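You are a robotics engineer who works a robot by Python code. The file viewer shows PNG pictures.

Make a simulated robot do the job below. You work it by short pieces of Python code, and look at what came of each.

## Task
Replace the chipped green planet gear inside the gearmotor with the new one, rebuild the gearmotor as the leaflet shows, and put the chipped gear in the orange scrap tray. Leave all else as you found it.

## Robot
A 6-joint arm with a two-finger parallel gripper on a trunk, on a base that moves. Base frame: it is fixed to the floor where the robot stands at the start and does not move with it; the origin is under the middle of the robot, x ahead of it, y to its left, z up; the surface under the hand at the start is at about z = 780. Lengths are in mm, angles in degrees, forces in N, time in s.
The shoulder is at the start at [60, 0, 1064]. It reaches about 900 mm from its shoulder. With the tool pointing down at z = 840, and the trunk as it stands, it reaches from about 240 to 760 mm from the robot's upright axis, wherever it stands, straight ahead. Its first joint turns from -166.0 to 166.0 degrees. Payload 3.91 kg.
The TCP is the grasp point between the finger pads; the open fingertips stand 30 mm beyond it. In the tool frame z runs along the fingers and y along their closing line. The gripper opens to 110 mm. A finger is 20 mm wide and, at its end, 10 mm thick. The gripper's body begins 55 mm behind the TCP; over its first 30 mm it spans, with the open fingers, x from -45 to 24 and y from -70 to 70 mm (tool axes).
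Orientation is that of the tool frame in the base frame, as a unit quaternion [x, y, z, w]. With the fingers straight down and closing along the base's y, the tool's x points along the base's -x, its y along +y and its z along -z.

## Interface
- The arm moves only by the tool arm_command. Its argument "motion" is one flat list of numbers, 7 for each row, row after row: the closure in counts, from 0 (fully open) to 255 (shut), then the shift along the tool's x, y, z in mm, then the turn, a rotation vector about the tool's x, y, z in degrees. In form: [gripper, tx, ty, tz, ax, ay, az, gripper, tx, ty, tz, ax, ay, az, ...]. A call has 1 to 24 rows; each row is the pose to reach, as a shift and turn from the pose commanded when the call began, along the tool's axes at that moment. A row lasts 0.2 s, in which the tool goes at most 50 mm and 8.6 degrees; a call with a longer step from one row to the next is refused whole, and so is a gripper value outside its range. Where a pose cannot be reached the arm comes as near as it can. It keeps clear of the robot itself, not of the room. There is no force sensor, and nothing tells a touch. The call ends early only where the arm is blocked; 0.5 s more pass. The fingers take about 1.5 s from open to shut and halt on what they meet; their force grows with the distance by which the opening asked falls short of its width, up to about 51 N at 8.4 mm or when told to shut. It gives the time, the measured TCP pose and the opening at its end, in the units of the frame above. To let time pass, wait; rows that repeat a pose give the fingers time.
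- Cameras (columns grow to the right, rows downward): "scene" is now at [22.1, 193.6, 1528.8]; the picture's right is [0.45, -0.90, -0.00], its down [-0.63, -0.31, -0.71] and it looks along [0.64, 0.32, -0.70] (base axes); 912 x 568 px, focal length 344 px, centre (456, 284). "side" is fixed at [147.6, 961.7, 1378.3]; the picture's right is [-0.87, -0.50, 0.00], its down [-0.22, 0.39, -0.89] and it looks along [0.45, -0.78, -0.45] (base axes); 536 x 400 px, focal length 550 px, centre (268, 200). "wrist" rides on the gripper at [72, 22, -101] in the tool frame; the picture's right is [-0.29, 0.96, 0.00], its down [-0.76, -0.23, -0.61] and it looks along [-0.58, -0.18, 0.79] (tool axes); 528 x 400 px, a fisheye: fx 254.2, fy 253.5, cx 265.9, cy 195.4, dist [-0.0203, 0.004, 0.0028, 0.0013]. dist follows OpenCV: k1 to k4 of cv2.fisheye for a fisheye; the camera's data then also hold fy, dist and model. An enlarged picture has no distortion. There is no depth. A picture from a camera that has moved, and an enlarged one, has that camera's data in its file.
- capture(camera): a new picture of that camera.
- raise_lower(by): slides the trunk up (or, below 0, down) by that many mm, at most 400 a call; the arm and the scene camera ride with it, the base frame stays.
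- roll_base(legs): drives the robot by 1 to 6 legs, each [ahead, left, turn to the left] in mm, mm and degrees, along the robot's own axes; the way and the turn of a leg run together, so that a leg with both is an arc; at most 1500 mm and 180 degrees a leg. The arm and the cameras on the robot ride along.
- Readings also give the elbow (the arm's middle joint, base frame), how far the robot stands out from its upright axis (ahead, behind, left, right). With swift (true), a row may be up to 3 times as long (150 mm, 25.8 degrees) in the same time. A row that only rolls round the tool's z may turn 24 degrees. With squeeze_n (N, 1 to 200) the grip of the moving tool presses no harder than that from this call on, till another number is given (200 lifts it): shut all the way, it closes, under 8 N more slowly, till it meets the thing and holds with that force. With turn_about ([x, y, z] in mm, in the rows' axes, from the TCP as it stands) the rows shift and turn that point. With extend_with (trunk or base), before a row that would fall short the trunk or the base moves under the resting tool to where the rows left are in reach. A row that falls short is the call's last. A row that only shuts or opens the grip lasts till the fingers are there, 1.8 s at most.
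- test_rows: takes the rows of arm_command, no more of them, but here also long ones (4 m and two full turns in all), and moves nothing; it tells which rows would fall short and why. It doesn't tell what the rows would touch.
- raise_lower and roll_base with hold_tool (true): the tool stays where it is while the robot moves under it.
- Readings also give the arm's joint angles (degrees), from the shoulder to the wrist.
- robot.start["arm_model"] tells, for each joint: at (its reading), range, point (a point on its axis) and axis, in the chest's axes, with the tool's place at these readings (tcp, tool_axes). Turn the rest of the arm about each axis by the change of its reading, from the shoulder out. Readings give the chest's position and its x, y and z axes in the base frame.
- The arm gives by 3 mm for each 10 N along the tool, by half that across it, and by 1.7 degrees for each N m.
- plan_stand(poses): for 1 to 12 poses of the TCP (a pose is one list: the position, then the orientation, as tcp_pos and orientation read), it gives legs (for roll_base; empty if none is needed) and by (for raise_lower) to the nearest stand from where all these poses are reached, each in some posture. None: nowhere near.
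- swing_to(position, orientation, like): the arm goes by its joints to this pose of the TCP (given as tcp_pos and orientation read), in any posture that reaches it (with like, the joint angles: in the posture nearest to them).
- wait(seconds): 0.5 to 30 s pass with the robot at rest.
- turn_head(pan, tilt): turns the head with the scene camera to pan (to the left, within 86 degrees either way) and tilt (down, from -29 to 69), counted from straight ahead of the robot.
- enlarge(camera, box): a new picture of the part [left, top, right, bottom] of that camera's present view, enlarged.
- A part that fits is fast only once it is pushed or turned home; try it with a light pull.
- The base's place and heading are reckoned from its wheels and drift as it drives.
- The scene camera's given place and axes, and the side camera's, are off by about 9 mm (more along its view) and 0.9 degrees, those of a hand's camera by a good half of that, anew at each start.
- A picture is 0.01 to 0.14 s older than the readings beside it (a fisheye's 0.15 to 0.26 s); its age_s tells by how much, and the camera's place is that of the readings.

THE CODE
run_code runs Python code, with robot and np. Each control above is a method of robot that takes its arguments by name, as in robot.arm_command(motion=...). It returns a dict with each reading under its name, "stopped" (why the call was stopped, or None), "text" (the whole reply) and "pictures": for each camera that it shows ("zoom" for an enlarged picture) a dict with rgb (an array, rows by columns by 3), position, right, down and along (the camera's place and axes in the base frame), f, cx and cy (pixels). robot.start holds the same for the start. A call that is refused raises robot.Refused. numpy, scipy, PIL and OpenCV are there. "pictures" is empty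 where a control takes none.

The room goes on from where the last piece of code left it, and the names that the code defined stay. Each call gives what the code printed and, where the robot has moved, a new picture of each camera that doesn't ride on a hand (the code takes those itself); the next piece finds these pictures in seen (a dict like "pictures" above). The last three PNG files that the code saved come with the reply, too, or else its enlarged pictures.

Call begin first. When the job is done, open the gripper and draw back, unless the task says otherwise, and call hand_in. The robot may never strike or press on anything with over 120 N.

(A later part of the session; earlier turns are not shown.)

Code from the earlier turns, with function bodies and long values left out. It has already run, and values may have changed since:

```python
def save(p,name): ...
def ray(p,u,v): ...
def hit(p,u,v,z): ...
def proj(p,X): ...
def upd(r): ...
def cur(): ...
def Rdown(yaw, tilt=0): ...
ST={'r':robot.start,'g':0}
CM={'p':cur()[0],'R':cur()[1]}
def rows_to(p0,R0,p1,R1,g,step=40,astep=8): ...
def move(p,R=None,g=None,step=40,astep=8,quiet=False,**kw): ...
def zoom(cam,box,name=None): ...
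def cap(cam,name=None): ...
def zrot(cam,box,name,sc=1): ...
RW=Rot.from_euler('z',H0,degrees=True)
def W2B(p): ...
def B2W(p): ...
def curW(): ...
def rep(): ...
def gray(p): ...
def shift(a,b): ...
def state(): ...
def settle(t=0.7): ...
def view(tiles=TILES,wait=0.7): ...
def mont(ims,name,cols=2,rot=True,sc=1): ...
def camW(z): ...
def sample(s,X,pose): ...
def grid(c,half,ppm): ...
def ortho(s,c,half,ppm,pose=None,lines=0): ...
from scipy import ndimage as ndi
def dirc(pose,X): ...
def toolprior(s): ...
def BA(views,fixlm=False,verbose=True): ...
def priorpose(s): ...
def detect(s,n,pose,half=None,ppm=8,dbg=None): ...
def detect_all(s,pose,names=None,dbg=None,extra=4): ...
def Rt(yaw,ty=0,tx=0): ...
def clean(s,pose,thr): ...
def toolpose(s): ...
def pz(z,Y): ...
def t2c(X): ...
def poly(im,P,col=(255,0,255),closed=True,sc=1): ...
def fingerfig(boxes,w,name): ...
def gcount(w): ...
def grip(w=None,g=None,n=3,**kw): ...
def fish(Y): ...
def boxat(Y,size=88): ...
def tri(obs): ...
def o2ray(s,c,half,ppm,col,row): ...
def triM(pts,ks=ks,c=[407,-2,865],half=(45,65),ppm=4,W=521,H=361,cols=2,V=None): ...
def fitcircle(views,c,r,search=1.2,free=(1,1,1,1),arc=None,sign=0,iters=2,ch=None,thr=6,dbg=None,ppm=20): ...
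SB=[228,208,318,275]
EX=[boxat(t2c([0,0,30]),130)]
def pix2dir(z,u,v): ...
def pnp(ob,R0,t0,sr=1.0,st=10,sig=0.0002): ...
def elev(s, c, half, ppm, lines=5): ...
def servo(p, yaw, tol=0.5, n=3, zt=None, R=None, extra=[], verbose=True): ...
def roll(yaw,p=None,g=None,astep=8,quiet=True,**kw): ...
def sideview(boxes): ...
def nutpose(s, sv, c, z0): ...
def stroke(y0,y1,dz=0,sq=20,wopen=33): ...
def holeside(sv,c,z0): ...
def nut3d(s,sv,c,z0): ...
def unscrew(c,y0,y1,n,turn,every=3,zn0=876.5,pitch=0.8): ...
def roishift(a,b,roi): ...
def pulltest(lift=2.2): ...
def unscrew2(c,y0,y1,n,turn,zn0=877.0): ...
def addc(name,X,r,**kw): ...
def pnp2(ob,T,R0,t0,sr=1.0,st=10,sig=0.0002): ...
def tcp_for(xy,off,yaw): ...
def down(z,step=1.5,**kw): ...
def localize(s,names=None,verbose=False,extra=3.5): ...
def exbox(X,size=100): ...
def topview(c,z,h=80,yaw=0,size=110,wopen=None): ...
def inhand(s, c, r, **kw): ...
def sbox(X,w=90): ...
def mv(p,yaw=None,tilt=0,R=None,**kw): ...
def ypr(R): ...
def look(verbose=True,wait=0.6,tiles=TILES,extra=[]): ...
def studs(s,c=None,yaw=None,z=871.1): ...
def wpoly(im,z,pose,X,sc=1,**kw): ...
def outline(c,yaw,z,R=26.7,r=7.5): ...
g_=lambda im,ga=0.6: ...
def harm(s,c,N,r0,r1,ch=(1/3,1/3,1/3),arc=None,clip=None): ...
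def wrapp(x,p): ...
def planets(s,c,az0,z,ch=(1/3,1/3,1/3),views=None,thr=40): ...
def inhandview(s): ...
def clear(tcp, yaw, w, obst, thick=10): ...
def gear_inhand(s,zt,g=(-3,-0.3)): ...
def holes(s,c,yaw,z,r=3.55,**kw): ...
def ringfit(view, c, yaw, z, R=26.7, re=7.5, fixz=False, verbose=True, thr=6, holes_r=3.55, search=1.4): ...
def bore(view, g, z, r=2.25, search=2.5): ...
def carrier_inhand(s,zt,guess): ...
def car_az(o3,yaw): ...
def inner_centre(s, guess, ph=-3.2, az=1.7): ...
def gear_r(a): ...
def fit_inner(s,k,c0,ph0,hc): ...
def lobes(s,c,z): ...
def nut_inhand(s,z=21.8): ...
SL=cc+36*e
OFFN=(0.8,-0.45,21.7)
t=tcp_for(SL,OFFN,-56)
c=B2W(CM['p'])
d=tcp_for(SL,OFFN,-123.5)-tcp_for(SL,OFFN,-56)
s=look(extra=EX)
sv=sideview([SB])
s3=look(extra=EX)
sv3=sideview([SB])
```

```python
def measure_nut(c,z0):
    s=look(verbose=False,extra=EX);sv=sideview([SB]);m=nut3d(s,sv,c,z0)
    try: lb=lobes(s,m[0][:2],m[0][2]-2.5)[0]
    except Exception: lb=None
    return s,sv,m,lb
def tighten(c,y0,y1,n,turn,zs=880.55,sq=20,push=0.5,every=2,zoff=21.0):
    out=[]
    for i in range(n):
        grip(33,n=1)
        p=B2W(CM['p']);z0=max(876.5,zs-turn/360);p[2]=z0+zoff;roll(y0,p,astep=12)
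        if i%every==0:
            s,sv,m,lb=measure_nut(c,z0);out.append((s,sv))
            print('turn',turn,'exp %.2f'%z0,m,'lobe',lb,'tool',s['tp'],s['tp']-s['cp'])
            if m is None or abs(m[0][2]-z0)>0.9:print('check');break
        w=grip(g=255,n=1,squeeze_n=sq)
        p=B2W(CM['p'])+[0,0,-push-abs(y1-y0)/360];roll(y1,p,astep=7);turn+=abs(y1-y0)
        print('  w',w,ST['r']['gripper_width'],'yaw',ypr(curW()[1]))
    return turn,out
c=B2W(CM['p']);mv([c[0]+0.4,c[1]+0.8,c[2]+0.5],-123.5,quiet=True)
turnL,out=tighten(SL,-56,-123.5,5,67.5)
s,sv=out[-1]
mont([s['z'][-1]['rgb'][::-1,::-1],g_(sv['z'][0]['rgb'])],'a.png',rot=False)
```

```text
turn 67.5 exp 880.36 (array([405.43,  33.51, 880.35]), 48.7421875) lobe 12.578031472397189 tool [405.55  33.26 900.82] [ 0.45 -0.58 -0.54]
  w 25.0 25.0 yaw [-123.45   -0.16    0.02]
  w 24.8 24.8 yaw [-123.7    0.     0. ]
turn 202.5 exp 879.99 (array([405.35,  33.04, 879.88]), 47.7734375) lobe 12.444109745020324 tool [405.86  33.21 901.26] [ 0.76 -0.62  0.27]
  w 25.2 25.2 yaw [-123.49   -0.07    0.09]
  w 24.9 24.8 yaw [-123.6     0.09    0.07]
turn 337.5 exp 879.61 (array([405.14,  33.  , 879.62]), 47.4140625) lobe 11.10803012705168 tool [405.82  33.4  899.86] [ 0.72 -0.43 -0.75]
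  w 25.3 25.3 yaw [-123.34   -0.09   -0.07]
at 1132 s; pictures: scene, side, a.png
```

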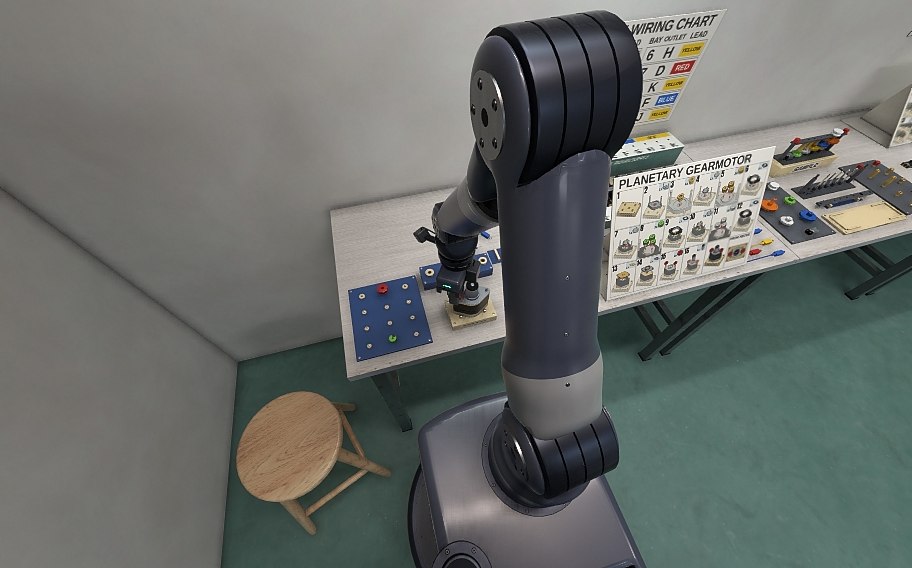

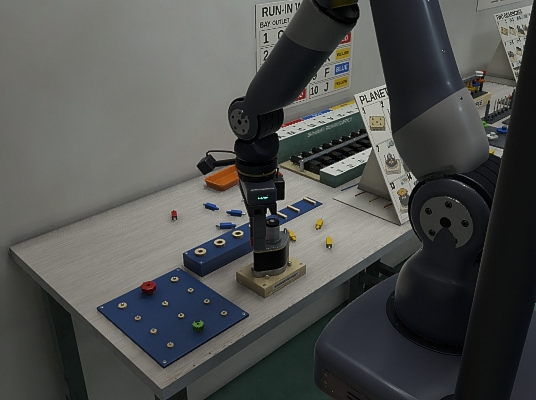

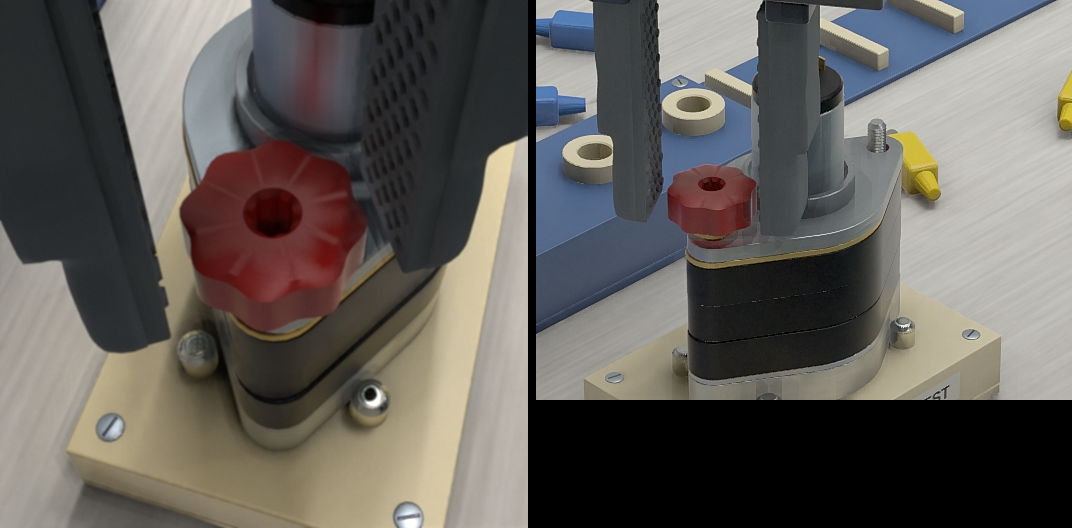

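```python
turnL,out=tighten(SL,-56,-123.5,14,turnL,every=3,push=0.3)
print(turnL)
s,sv=out[-1]
mont([s['z'][-1]['rgb'][::-1,::-1],g_(sv['z'][0]['rgb'])],'a.png',rot=False)
```

```text
turn 405.0 exp 879.42 (array([405.28,  32.73, 879.17]), 46.1171875) lobe -13.154228022440796 tool [405.32  33.03 900.25] [ 0.22 -0.81 -0.18]
  w 24.9 24.9 yaw [-123.71   -0.21   -0.3 ]
  w 25.3 25.3 yaw [-123.49    0.02   -0.41]
  w 25.0 25.0 yaw [-123.6    -0.14    0.19]
turn 607.5 exp 878.86 (array([405.94,  32.72, 878.75]), 46.75) lobe 10.964781930680532 tool [405.76  32.13 899.4 ] [ 0.66 -1.7  -0.46]
  w 25.1 25.1 yaw [-123.45    0.      0.  ]
  w 24.8 24.8 yaw [-123.81    0.07   -0.09]
  w 25.2 25.2 yaw [-123.7    -0.13    0.19]
turn 810.0 exp 878.30 (array([405.38,  33.22, 878.28]), 46.8828125) lobe -16.632626668776897 tool [404.68  32.65 898.82] [-0.42 -1.19 -0.48]
  w 24.9 24.9 yaw [-123.45   -0.07    0.09]
  w 25.2 25.2 yaw [-123.6     0.19    0.14]
  w 25.3 25.0 yaw [-123.71   -0.16    0.03]
turn 1012.5 exp 877.74 (array([405.59,  33.06, 877.56]), 45.1484375) lobe 9.844145961730941 tool [405.82  32.06 899.13] [ 0.73 -1.77  0.39]
  w 25.0 24.9 yaw [-123.6    0.     0. ]
  w 24.4 24.3 yaw [-123.49   -0.16    0.02]
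  w 25.0 25.0 yaw [-123.6     0.07   -0.09]
turn 1215.0 exp 877.17 (array([405.72,  33.31, 877.13]), 47.15625) lobe -20.407861625229703 tool [405.82  33.14 898.4 ] [ 0.72 -0.69  0.22]
  w 24.7 24.7 yaw [-123.49   -0.07    0.09]
  w 25.3 25.2 yaw [-123.7     0.07   -0.09]
1350.0
at 1214 s; pictures: scene, side, a.png
```

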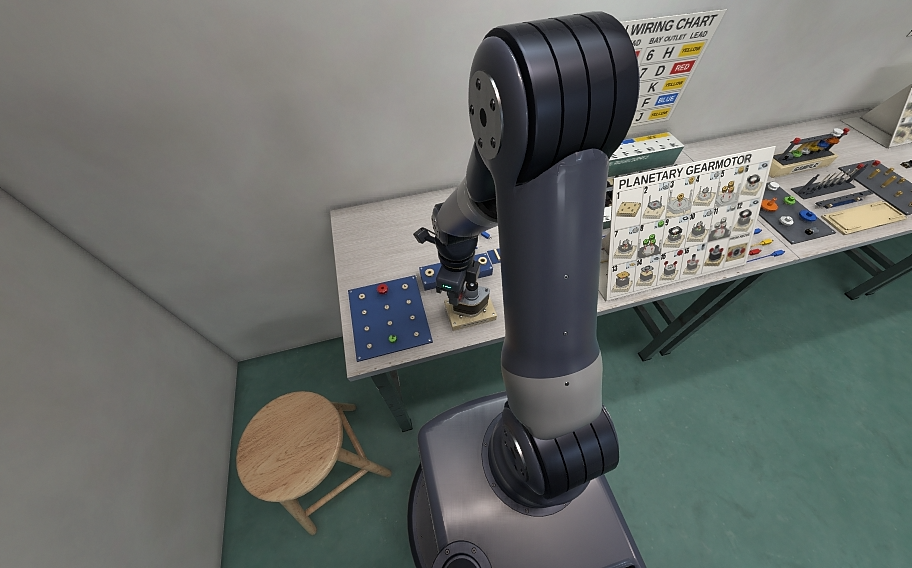

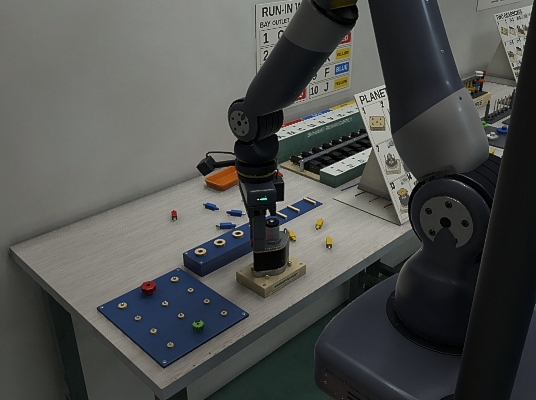

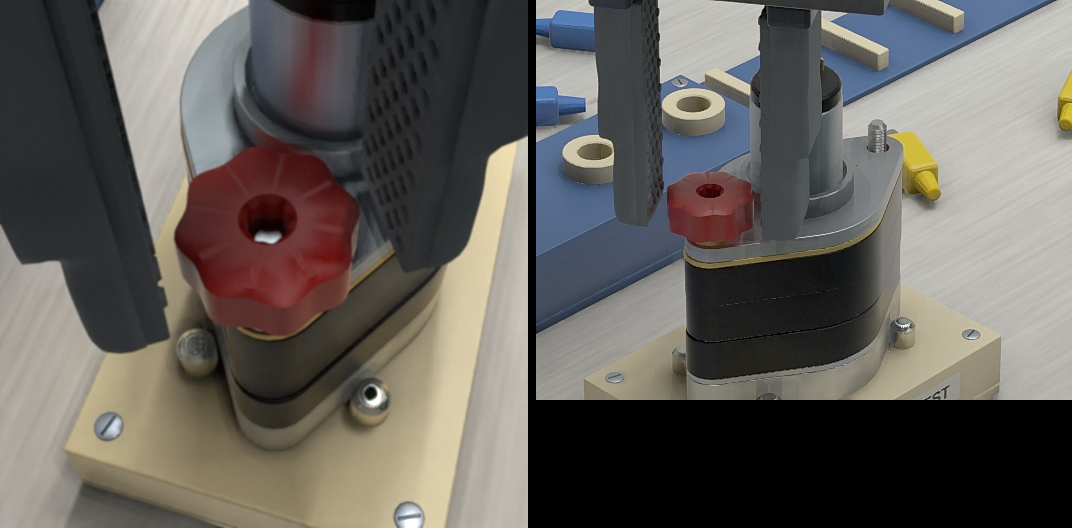

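```python
def lobe_hand(s,z=21.0):
    a=inhand(s,(0.2,-0.3,z),4.15,search=1.8,sign=1,ch=(1,0,0),thr=8,free=(1,1,0,0),iters=3)[0]
    v=inhandview(s);c=(a[0],-a[1]);an=np.radians(np.arange(0,360,1.));rr=np.arange(6.5,10,0.1)
    X=np.stack([c[0]+np.outer(np.cos(an),rr),c[1]+np.outer(np.sin(an),rr),np.full((len(an),len(rr)),-z-0.8)],-1)
    im=sample(v,X,v['pose']).astype(float).mean(-1).mean(1)
    return a,lobes(v,c,-z-2.5)[0]
def finalstroke(c,y0,y1,sq=20,nst=6,z0=876.6,stop=4):
    grip(33,n=1);p=B2W(CM['p']);p[2]=z0+21;roll(y0,p,astep=12)
    s,sv,m,lb=measure_nut(c,z0);print('before',m,'lobe',lb,'tool',s['tp'])
    w=grip(g=255,n=2,squeeze_n=sq);s0=look(verbose=False,extra=EX);a0,l0=lobe_hand(s0);print('w',w,a0,l0,s0['ypr']);ims=[s0['z'][-1]['rgb']]
    for k in range(1,nst+1):
        y=y0+(y1-y0)*k/nst;roll(y,B2W(CM['p'])+[0,0,-0.03],astep=4)
        s1=look(verbose=False,extra=EX);a1,l1=lobe_hand(s1);dl=(l1-l0+22.5)%45-22.5
        print('y %.1f'%y,'true',s1['ypr'],'slip %.1f'%dl,a1,s1['tp'],s1['w']);ims.append(s1['z'][-1]['rgb'])
        if abs(dl)>stop or abs(s1['ypr'][0]-y)>1.5:break
    return ims,abs(y-y0),dl
ims,dt,dl=finalstroke(SL,-56,-123.5,z0=876.8);turnL+=dt;print(turnL)
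mont([ims[0],ims[-1]],'a.png')
```

```text
before (array([405.57,  32.83, 876.56]), 44.8046875) lobe -19.56123148378252 tool [405.16  32.76 897.46]
w 24.9 [ 0.14 -0.3  21.    4.15] -11.996416502849684 [-55.94  -0.    -0.08]
y -67.2 true [-67.31  -0.02  -0.16] slip 6.4 [ 0.13 -0.3  21.    4.15] [405.48  33.23 897.96] 24.9
1361.25
at 1220 s; pictures: scene, side, a.png
```

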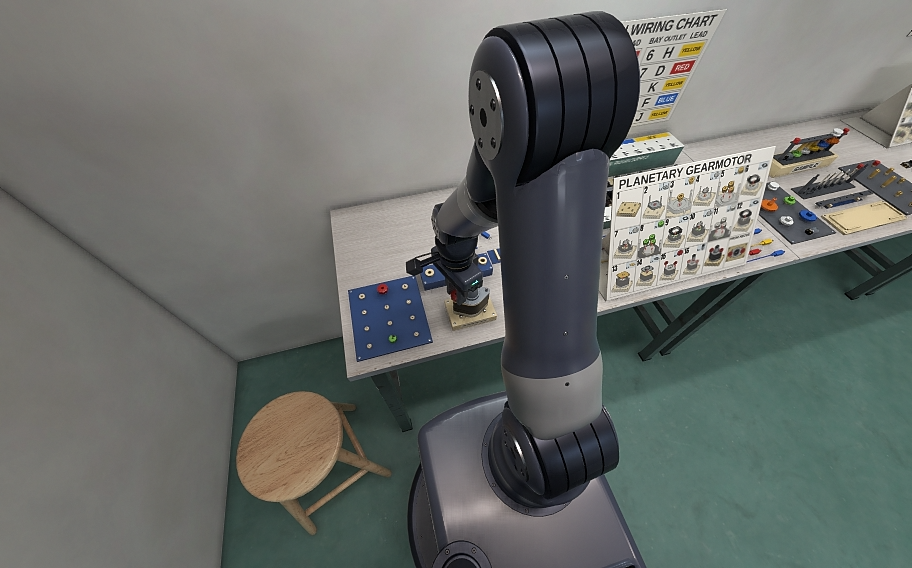

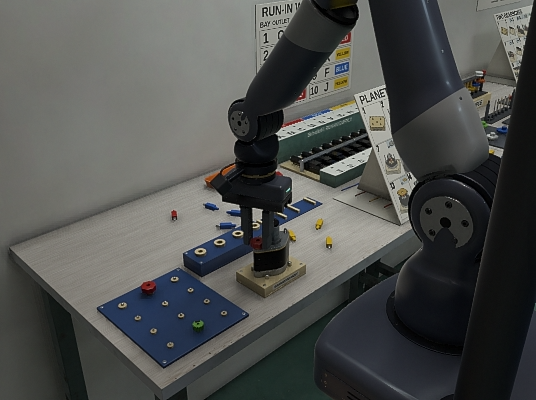

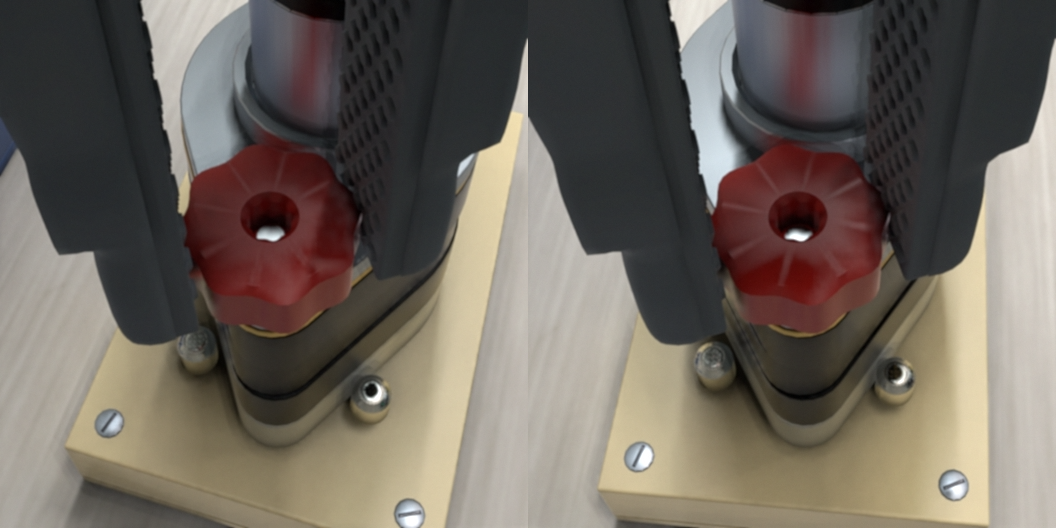

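```python
def contturn(ys,zr=21.0):
    ims=[]
    for y in ys:
        roll(y,astep=4);s1=look(verbose=False,extra=EX);a1,l1=lobe_hand(s1,zr)
        lw=lobes(s1,(s1['tp']+s1['tR'].apply([a1[0],a1[1],a1[2]]))[:2],s1['tp'][2]-zr-2.5)[0]
        print('y %.1f'%y,'true',s1['ypr'],'hand lobe %.1f'%l1,'W lobe %.1f'%lw,a1,s1['tp'],s1['w']);ims.append(s1['z'][-1]['rgb'])
    return ims
ims=contturn([-67.25,-75,-83,-91])
mont(ims,'a.png')
```

```text
y -67.2 true [-67.31  -0.02  -0.16] hand lobe -5.5 W lobe 17.1 [ 0.13 -0.3  21.    4.15] [405.47  33.23 897.95] 24.9
y -75.0 true [-75.18  -0.    -0.08] hand lobe -2.4 W lobe 12.5 [ 0.11 -0.31 21.    4.15] [405.67  33.15 897.87] 24.9
y -83.0 true [-82.82  -0.11  -0.23] hand lobe -6.0 W lobe 1.1 [ 0.11 -0.29 21.    4.15] [405.38  33.28 897.88] 24.9
y -91.0 true [-91.02   0.02  -0.05] hand lobe -11.5 W lobe -12.5 [ 0.15 -0.33 21.    4.15] [405.4   33.05 897.72] 24.9
at 1226 s; pictures: scene, side, a.png
```

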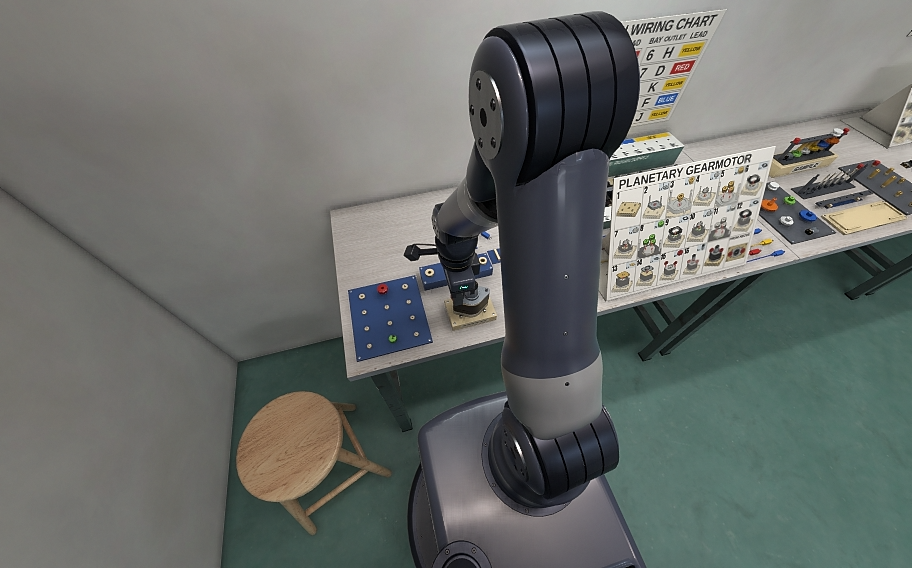

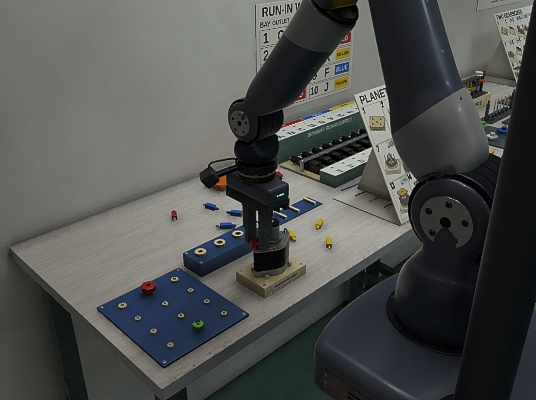

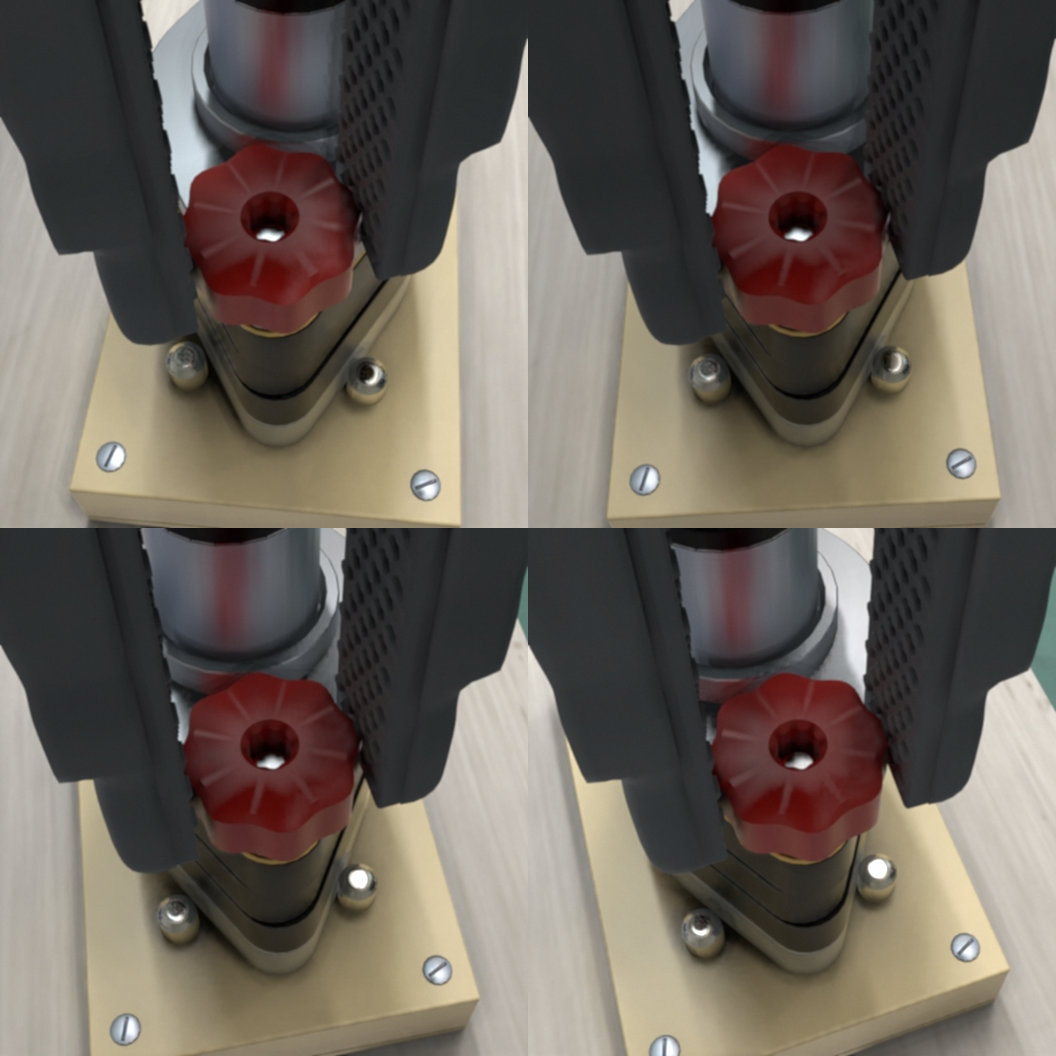

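```python
def ridge(s,z=21.0):
    a=inhand(s,(0.2,-0.3,z),4.15,search=1.8,sign=1,ch=(1,0,0),thr=8,free=(1,1,0,0),iters=3)[0]
    v=inhandview(s);c=(a[0],-a[1]);an=np.radians(np.arange(0,360,0.5));rr=np.arange(6.8,9.6,0.1)
    X=np.stack([c[0]+np.outer(np.cos(an),rr),c[1]+np.outer(np.sin(an),rr),np.full((len(an),len(rr)),-z-0.7)],-1)
    im=sample(v,X,v['pose']).astype(float).mean(-1).mean(1)
    g=np.abs(ndi.gaussian_filter1d(im,2,order=1,mode='wrap'));g=np.minimum(g,np.percentile(g,92))
    F=(g*np.exp(-8j*an)).mean();return a,np.degrees(-np.angle(F))/8,abs(F)/g.mean()
def contturn(ys,zr=21.0,stop=5,l0=None):
    ims=[]
    for y in ys:
        roll(y,astep=4);s1=look(verbose=False,extra=EX);a1,l1,q=ridge(s1,zr)
        if l0 is None:l0=l1
        dl=(l1-l0+22.5)%45-22.5
        print('y %.1f'%y,'true',s1['ypr'],'ridge %.1f q %.2f slip %.1f'%(l1,q,dl),'W %.1f'%((l1+s1['ypr'][0]+22.5)%45-22.5),a1[:2],s1['tp'],s1['w']);ims.append(s1['z'][-1]['rgb'])
        if abs(dl)>stop:break
    return ims
ims=contturn([-91,-102,-113,-123.5]);turnL=1350+(-56-ypr(RW.inv()*CM['R'])[0]);print(turnL)
mont(ims,'a.png')
```

```text
y -91.0 true [-91.02   0.02  -0.06] ridge 18.8 q 0.37 slip 0.0 W 17.8 [ 0.14 -0.33] [405.4   33.03 897.74] 24.9
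y -102.0 true [-102.15    0.08    0.03] ridge 19.5 q 0.31 slip 0.7 W 7.4 [ 0.22 -0.35] [405.95  32.78 897.74] 24.9
y -113.0 true [-112.88   -0.     -0.11] ridge 18.7 q 0.25 slip -0.1 W -4.2 [ 0.18 -0.33] [405.47  32.94 897.75] 24.9
y -123.5 true [-123.27    0.     -0.12] ridge 20.7 q 0.27 slip 1.8 W -12.6 [ 0.34 -0.35] [405.88  32.83 897.69] 24.9
1417.5000363985541
at 1232 s; pictures: scene, side, a.png
```

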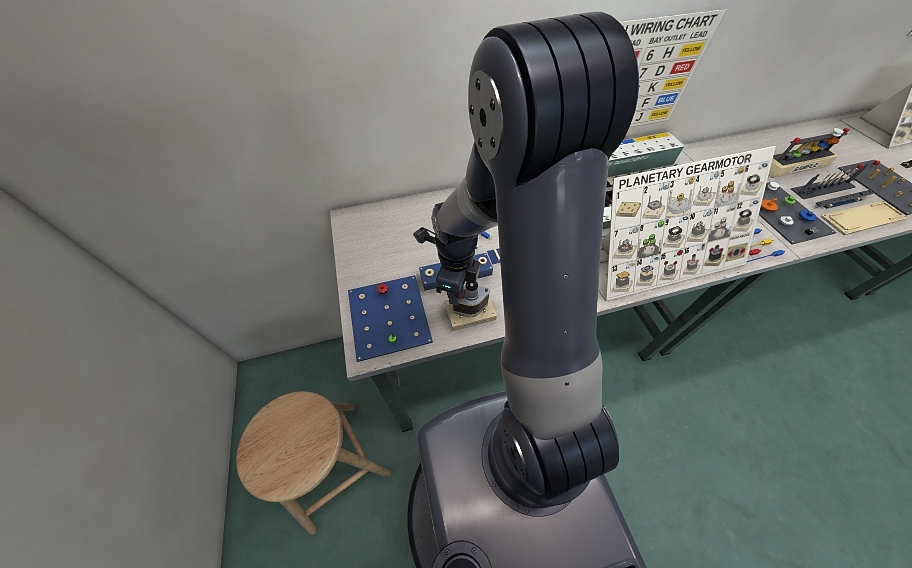

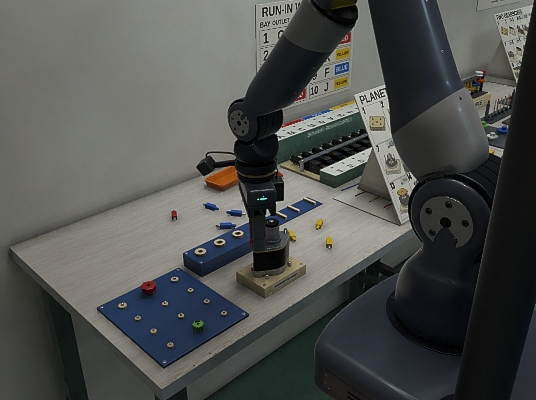

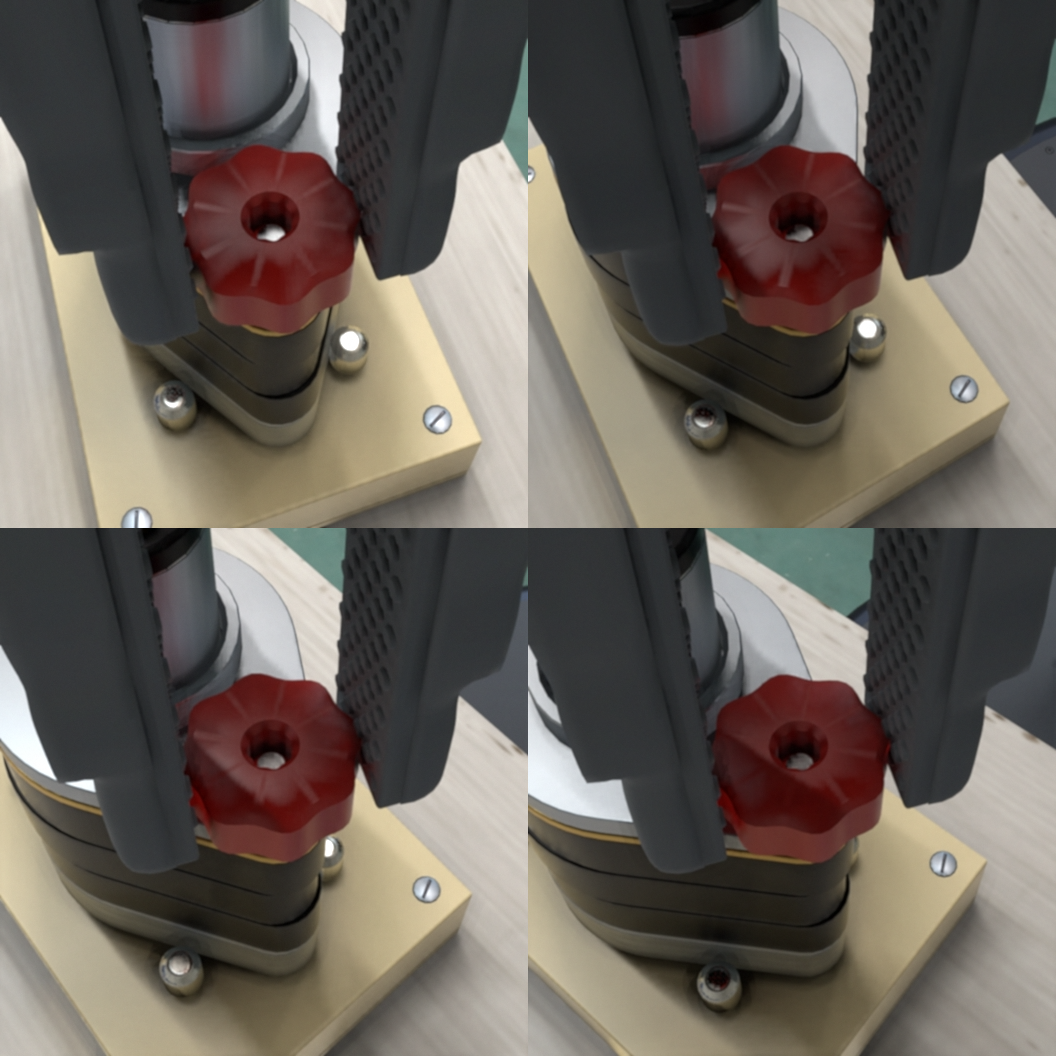

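```python
def regrip(c,y0,z0=876.6,sq=20):
    grip(33,n=1);p=B2W(CM['p']);p[2]=z0+21;roll(y0,p,astep=12)
    s,sv,m,lb=measure_nut(c,z0);print('before',m,'tool',s['tp'],'ridge W %.1f'%((ridge(s)[1]+s['ypr'][0]+22.5)%45-22.5))
    w=grip(g=255,n=2,squeeze_n=sq);print('w',w);return s,sv
regrip(SL,-56)
ims=contturn([-56,-66,-76,-84,-92,-100,-108,-116,-123.5])
mont([ims[0]]+ims[-3:],'a.png')
```

```text
before (array([405.85,  33.22, 876.8 ]), 48.2265625) tool [405.52  32.47 897.39] ridge W -12.2
w 25.2
y -56.0 true [-56.04  -0.03   0.  ] ridge -1.3 q 0.20 slip 0.0 W -12.4 [-0.01 -0.45] [405.61  32.92 897.03] 25.2
y -66.0 true [-65.78  -0.04  -0.02] ridge -0.4 q 0.34 slip 0.9 W -21.2 [-0.02 -0.44] [406.18  32.75 897.06] 25.2
y -76.0 true [-76.09   0.08  -0.11] ridge -1.5 q 0.48 slip -0.2 W 12.4 [-0.02 -0.44] [405.86  32.53 897.07] 25.2
y -84.0 true [-83.91   0.08  -0.19] ridge -1.4 q 0.43 slip -0.1 W 4.7 [-0.02 -0.45] [405.23  32.54 897.23] 25.2
y -92.0 true [-91.92   0.04  -0.25] ridge -1.3 q 0.40 slip 0.0 W -3.2 [-0.03 -0.44] [405.65  32.62 897.23] 25.2
y -100.0 true [-99.81   0.04  -0.3 ] ridge 0.4 q 0.22 slip 1.8 W -9.4 [-0.03 -0.44] [406.1   32.51 897.3 ] 25.2
y -108.0 true [-107.74    0.11   -0.07] ridge 1.0 q 0.21 slip 2.3 W -16.8 [-0.01 -0.45] [405.36  32.8  897.17] 25.2
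y -116.0 true [-115.76    0.15   -0.21] ridge 2.2 q 0.19 slip 3.5 W 21.4 [ 0.04 -0.45] [405.99  32.75 897.16] 25.2
y -123.5 true [-123.64   -0.23   -0.23] ridge 9.1 q 0.23 slip 10.4 W 20.4 [ 0.85 -0.46] [405.3   32.26 896.96] 25.2
at 1252 s; pictures: scene, side, a.png
```

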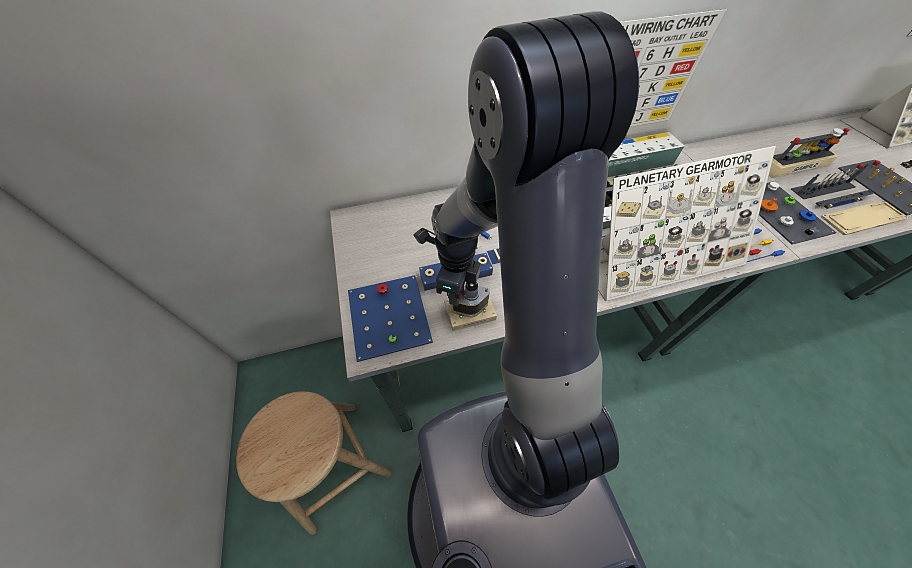

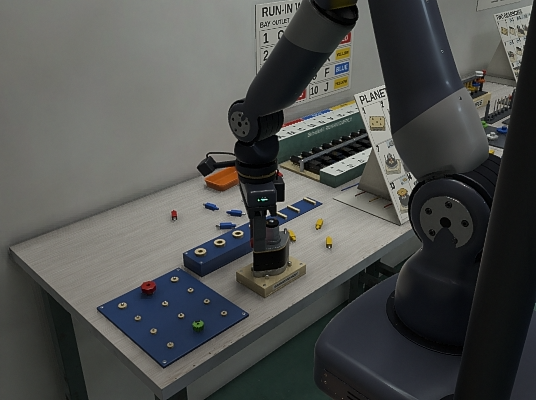

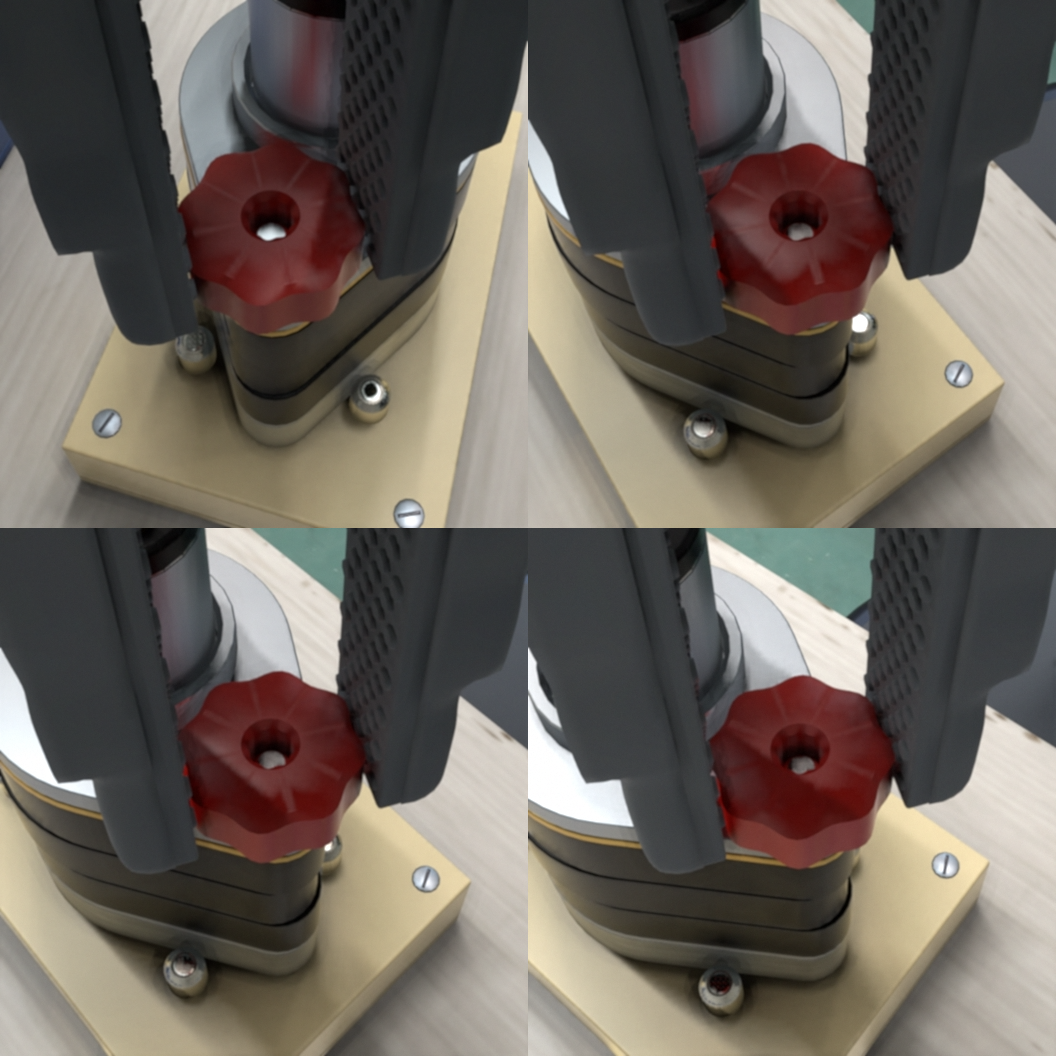

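```python
s,sv=regrip(SL,-66,sq=28)
ims=contturn([-66,-71,-76,-82],stop=9)
mont([ims[0]]+ims[-3:],'a.png')
```

```text
before (array([406.02,  33.27, 876.5 ]), 46.625) tool [406.05  32.73 896.89] ridge W 16.8
w 25.1
y -66.0 true [-65.94   0.03  -0.07] ridge -7.2 q 0.40 slip 0.0 W 16.8 [ 0.33 -0.41] [406.11  32.83 897.07] 25.1
y -71.0 true [-70.82   0.03  -0.16] ridge -7.0 q 0.35 slip 0.2 W 12.2 [ 0.32 -0.41] [406.01  32.77 897.16] 25.1
y -76.0 true [-75.86   0.01  -0.22] ridge -7.0 q 0.46 slip 0.2 W 7.2 [ 0.31 -0.4 ] [405.64  32.76 897.16] 25.1
y -82.0 true [-81.88   0.02  -0.17] ridge -6.4 q 0.46 slip 0.8 W 1.7 [ 0.3  -0.41] [405.98  33.12 897.32] 25.1
at 1265 s; pictures: scene, side, a.png
```

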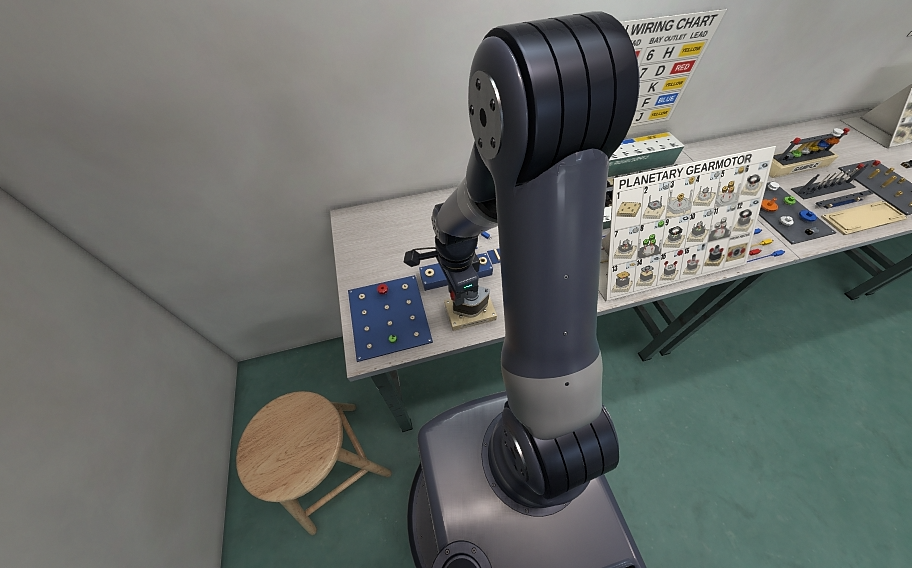

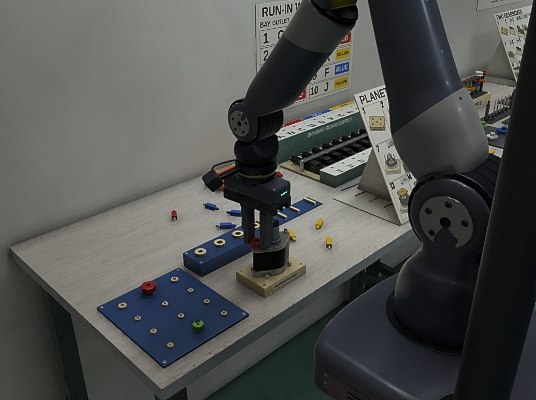

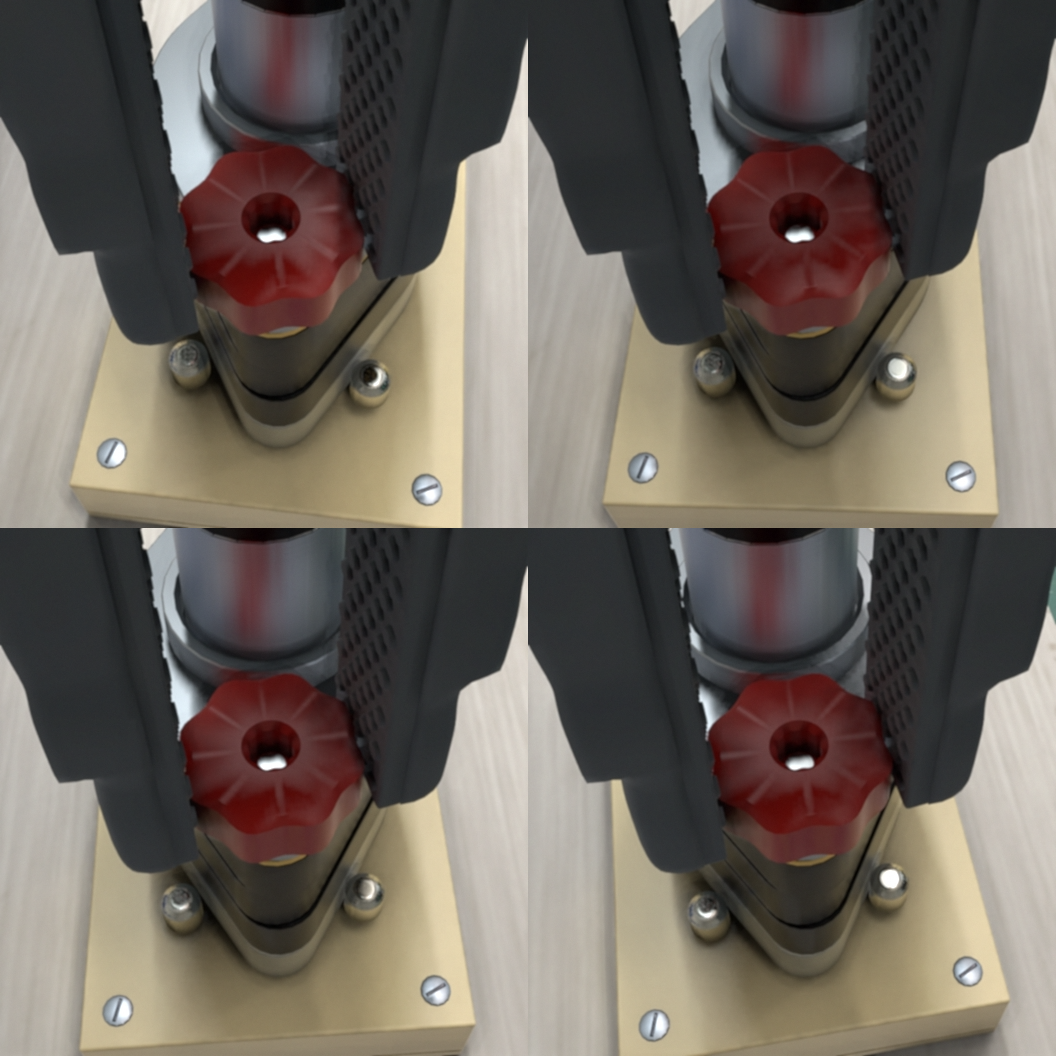

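```python
ims=contturn([-87,-92,-97,-102,-108,-114,-120],stop=6,l0=-7.1)
mont([ims[0]]+ims[-3:],'a.png')
```

```text
y -87.0 true [-86.91   0.18  -0.13] ridge -6.5 q 0.43 slip 0.6 W -3.4 [ 0.31 -0.41] [406.41  33.11 897.  ] 25.1
y -92.0 true [-91.76   0.11  -0.27] ridge -6.3 q 0.40 slip 0.8 W -8.1 [ 0.31 -0.42] [405.89  33.38 897.26] 25.1
y -97.0 true [-96.95  -0.17  -0.19] ridge -5.1 q 0.32 slip 2.0 W -12.1 [ 0.3  -0.41] [406.17  33.4  897.04] 25.1
y -102.0 true [-101.85   -0.09   -0.05] ridge -6.7 q 0.25 slip 0.4 W -18.6 [ 0.3  -0.42] [406.05  33.32 897.05] 25.1
y -108.0 true [-107.76   -0.08   -0.21] ridge -4.7 q 0.18 slip 2.4 W -22.5 [ 0.35 -0.42] [405.94  33.31 897.17] 25.1
y -114.0 true [-113.79   -0.07   -0.28] ridge -7.4 q 0.13 slip -0.3 W 13.8 [ 0.33 -0.39] [405.55  33.3  897.19] 25.1
y -120.0 true [-119.78   -0.06   -0.35] ridge -5.5 q 0.22 slip 1.6 W 9.7 [ 0.58 -0.43] [406.09  32.96 897.22] 24.8
at 1281 s; pictures: scene, side, a.png
```

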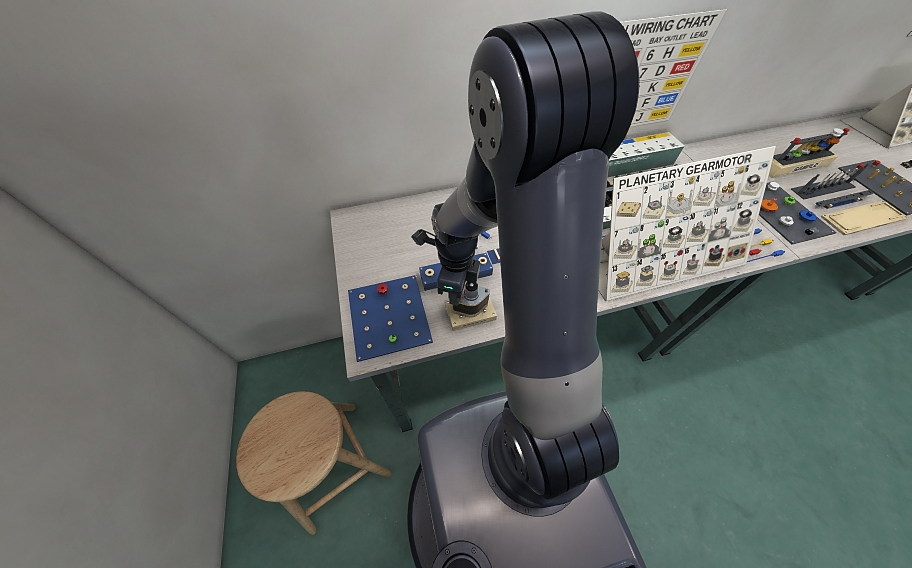

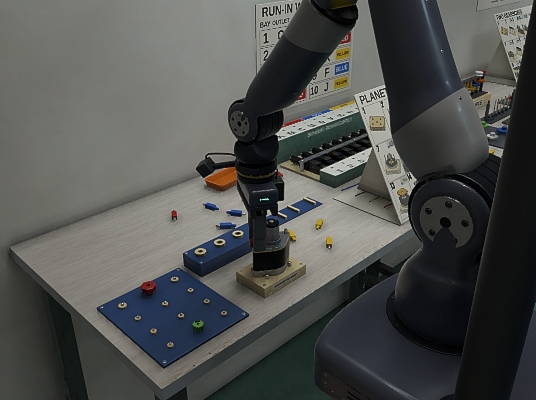

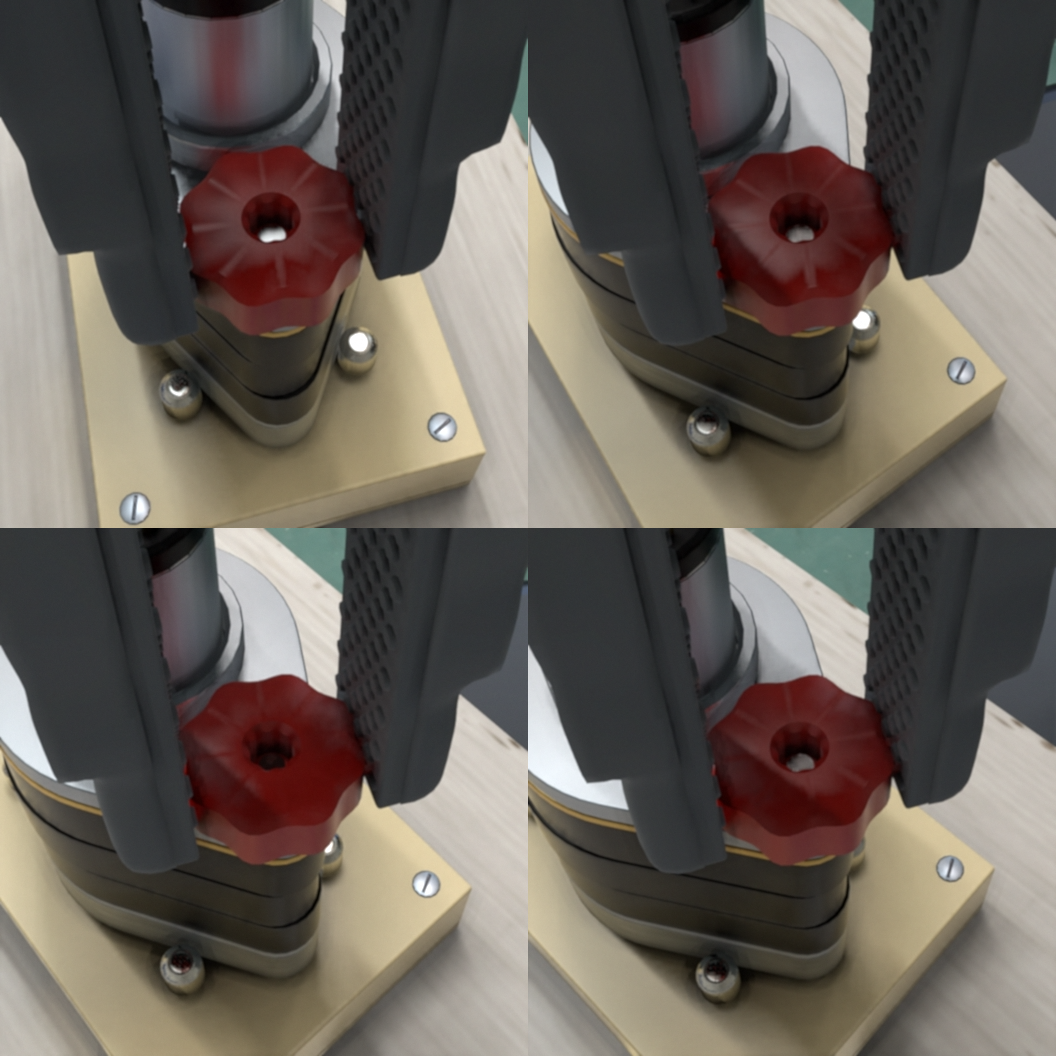

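```python
turnL=1539
s,sv=regrip(SL,-56,sq=28,z0=876.4)
ims=contturn([-56,-66,-76,-84,-92,-100,-108,-116],stop=6)
mont([ims[0]]+ims[-2:]+[g_(sv['z'][0]['rgb'])[::-1,::-1]],'a.png')
```

```text
before (array([406.96,  33.72, 876.39]), 47.296875) tool [405.91  32.63 896.34] ridge W 10.7
w 24.6
y -56.0 true [-55.93  -0.1   -0.26] ridge -22.3 q 0.29 slip 0.0 W 11.8 [ 0.54 -0.43] [406.24  33.06 896.94] 24.6
y -66.0 true [-65.66   0.11  -0.19] ridge -18.1 q 0.41 slip 4.2 W 6.3 [-0.39 -0.41] [406.59  33.46 897.04] 24.6
y -76.0 true [-75.64   0.04  -0.32] ridge -16.5 q 0.45 slip 5.8 W -2.1 [-0.46 -0.35] [405.96  33.76 896.95] 24.5
y -84.0 true [-83.77  -0.26  -0.19] ridge -10.3 q 0.43 slip 12.0 W -4.0 [-0.19 -0.46] [406.19  33.53 896.91] 24.9
at 1294 s; pictures: scene, side, a.png
```

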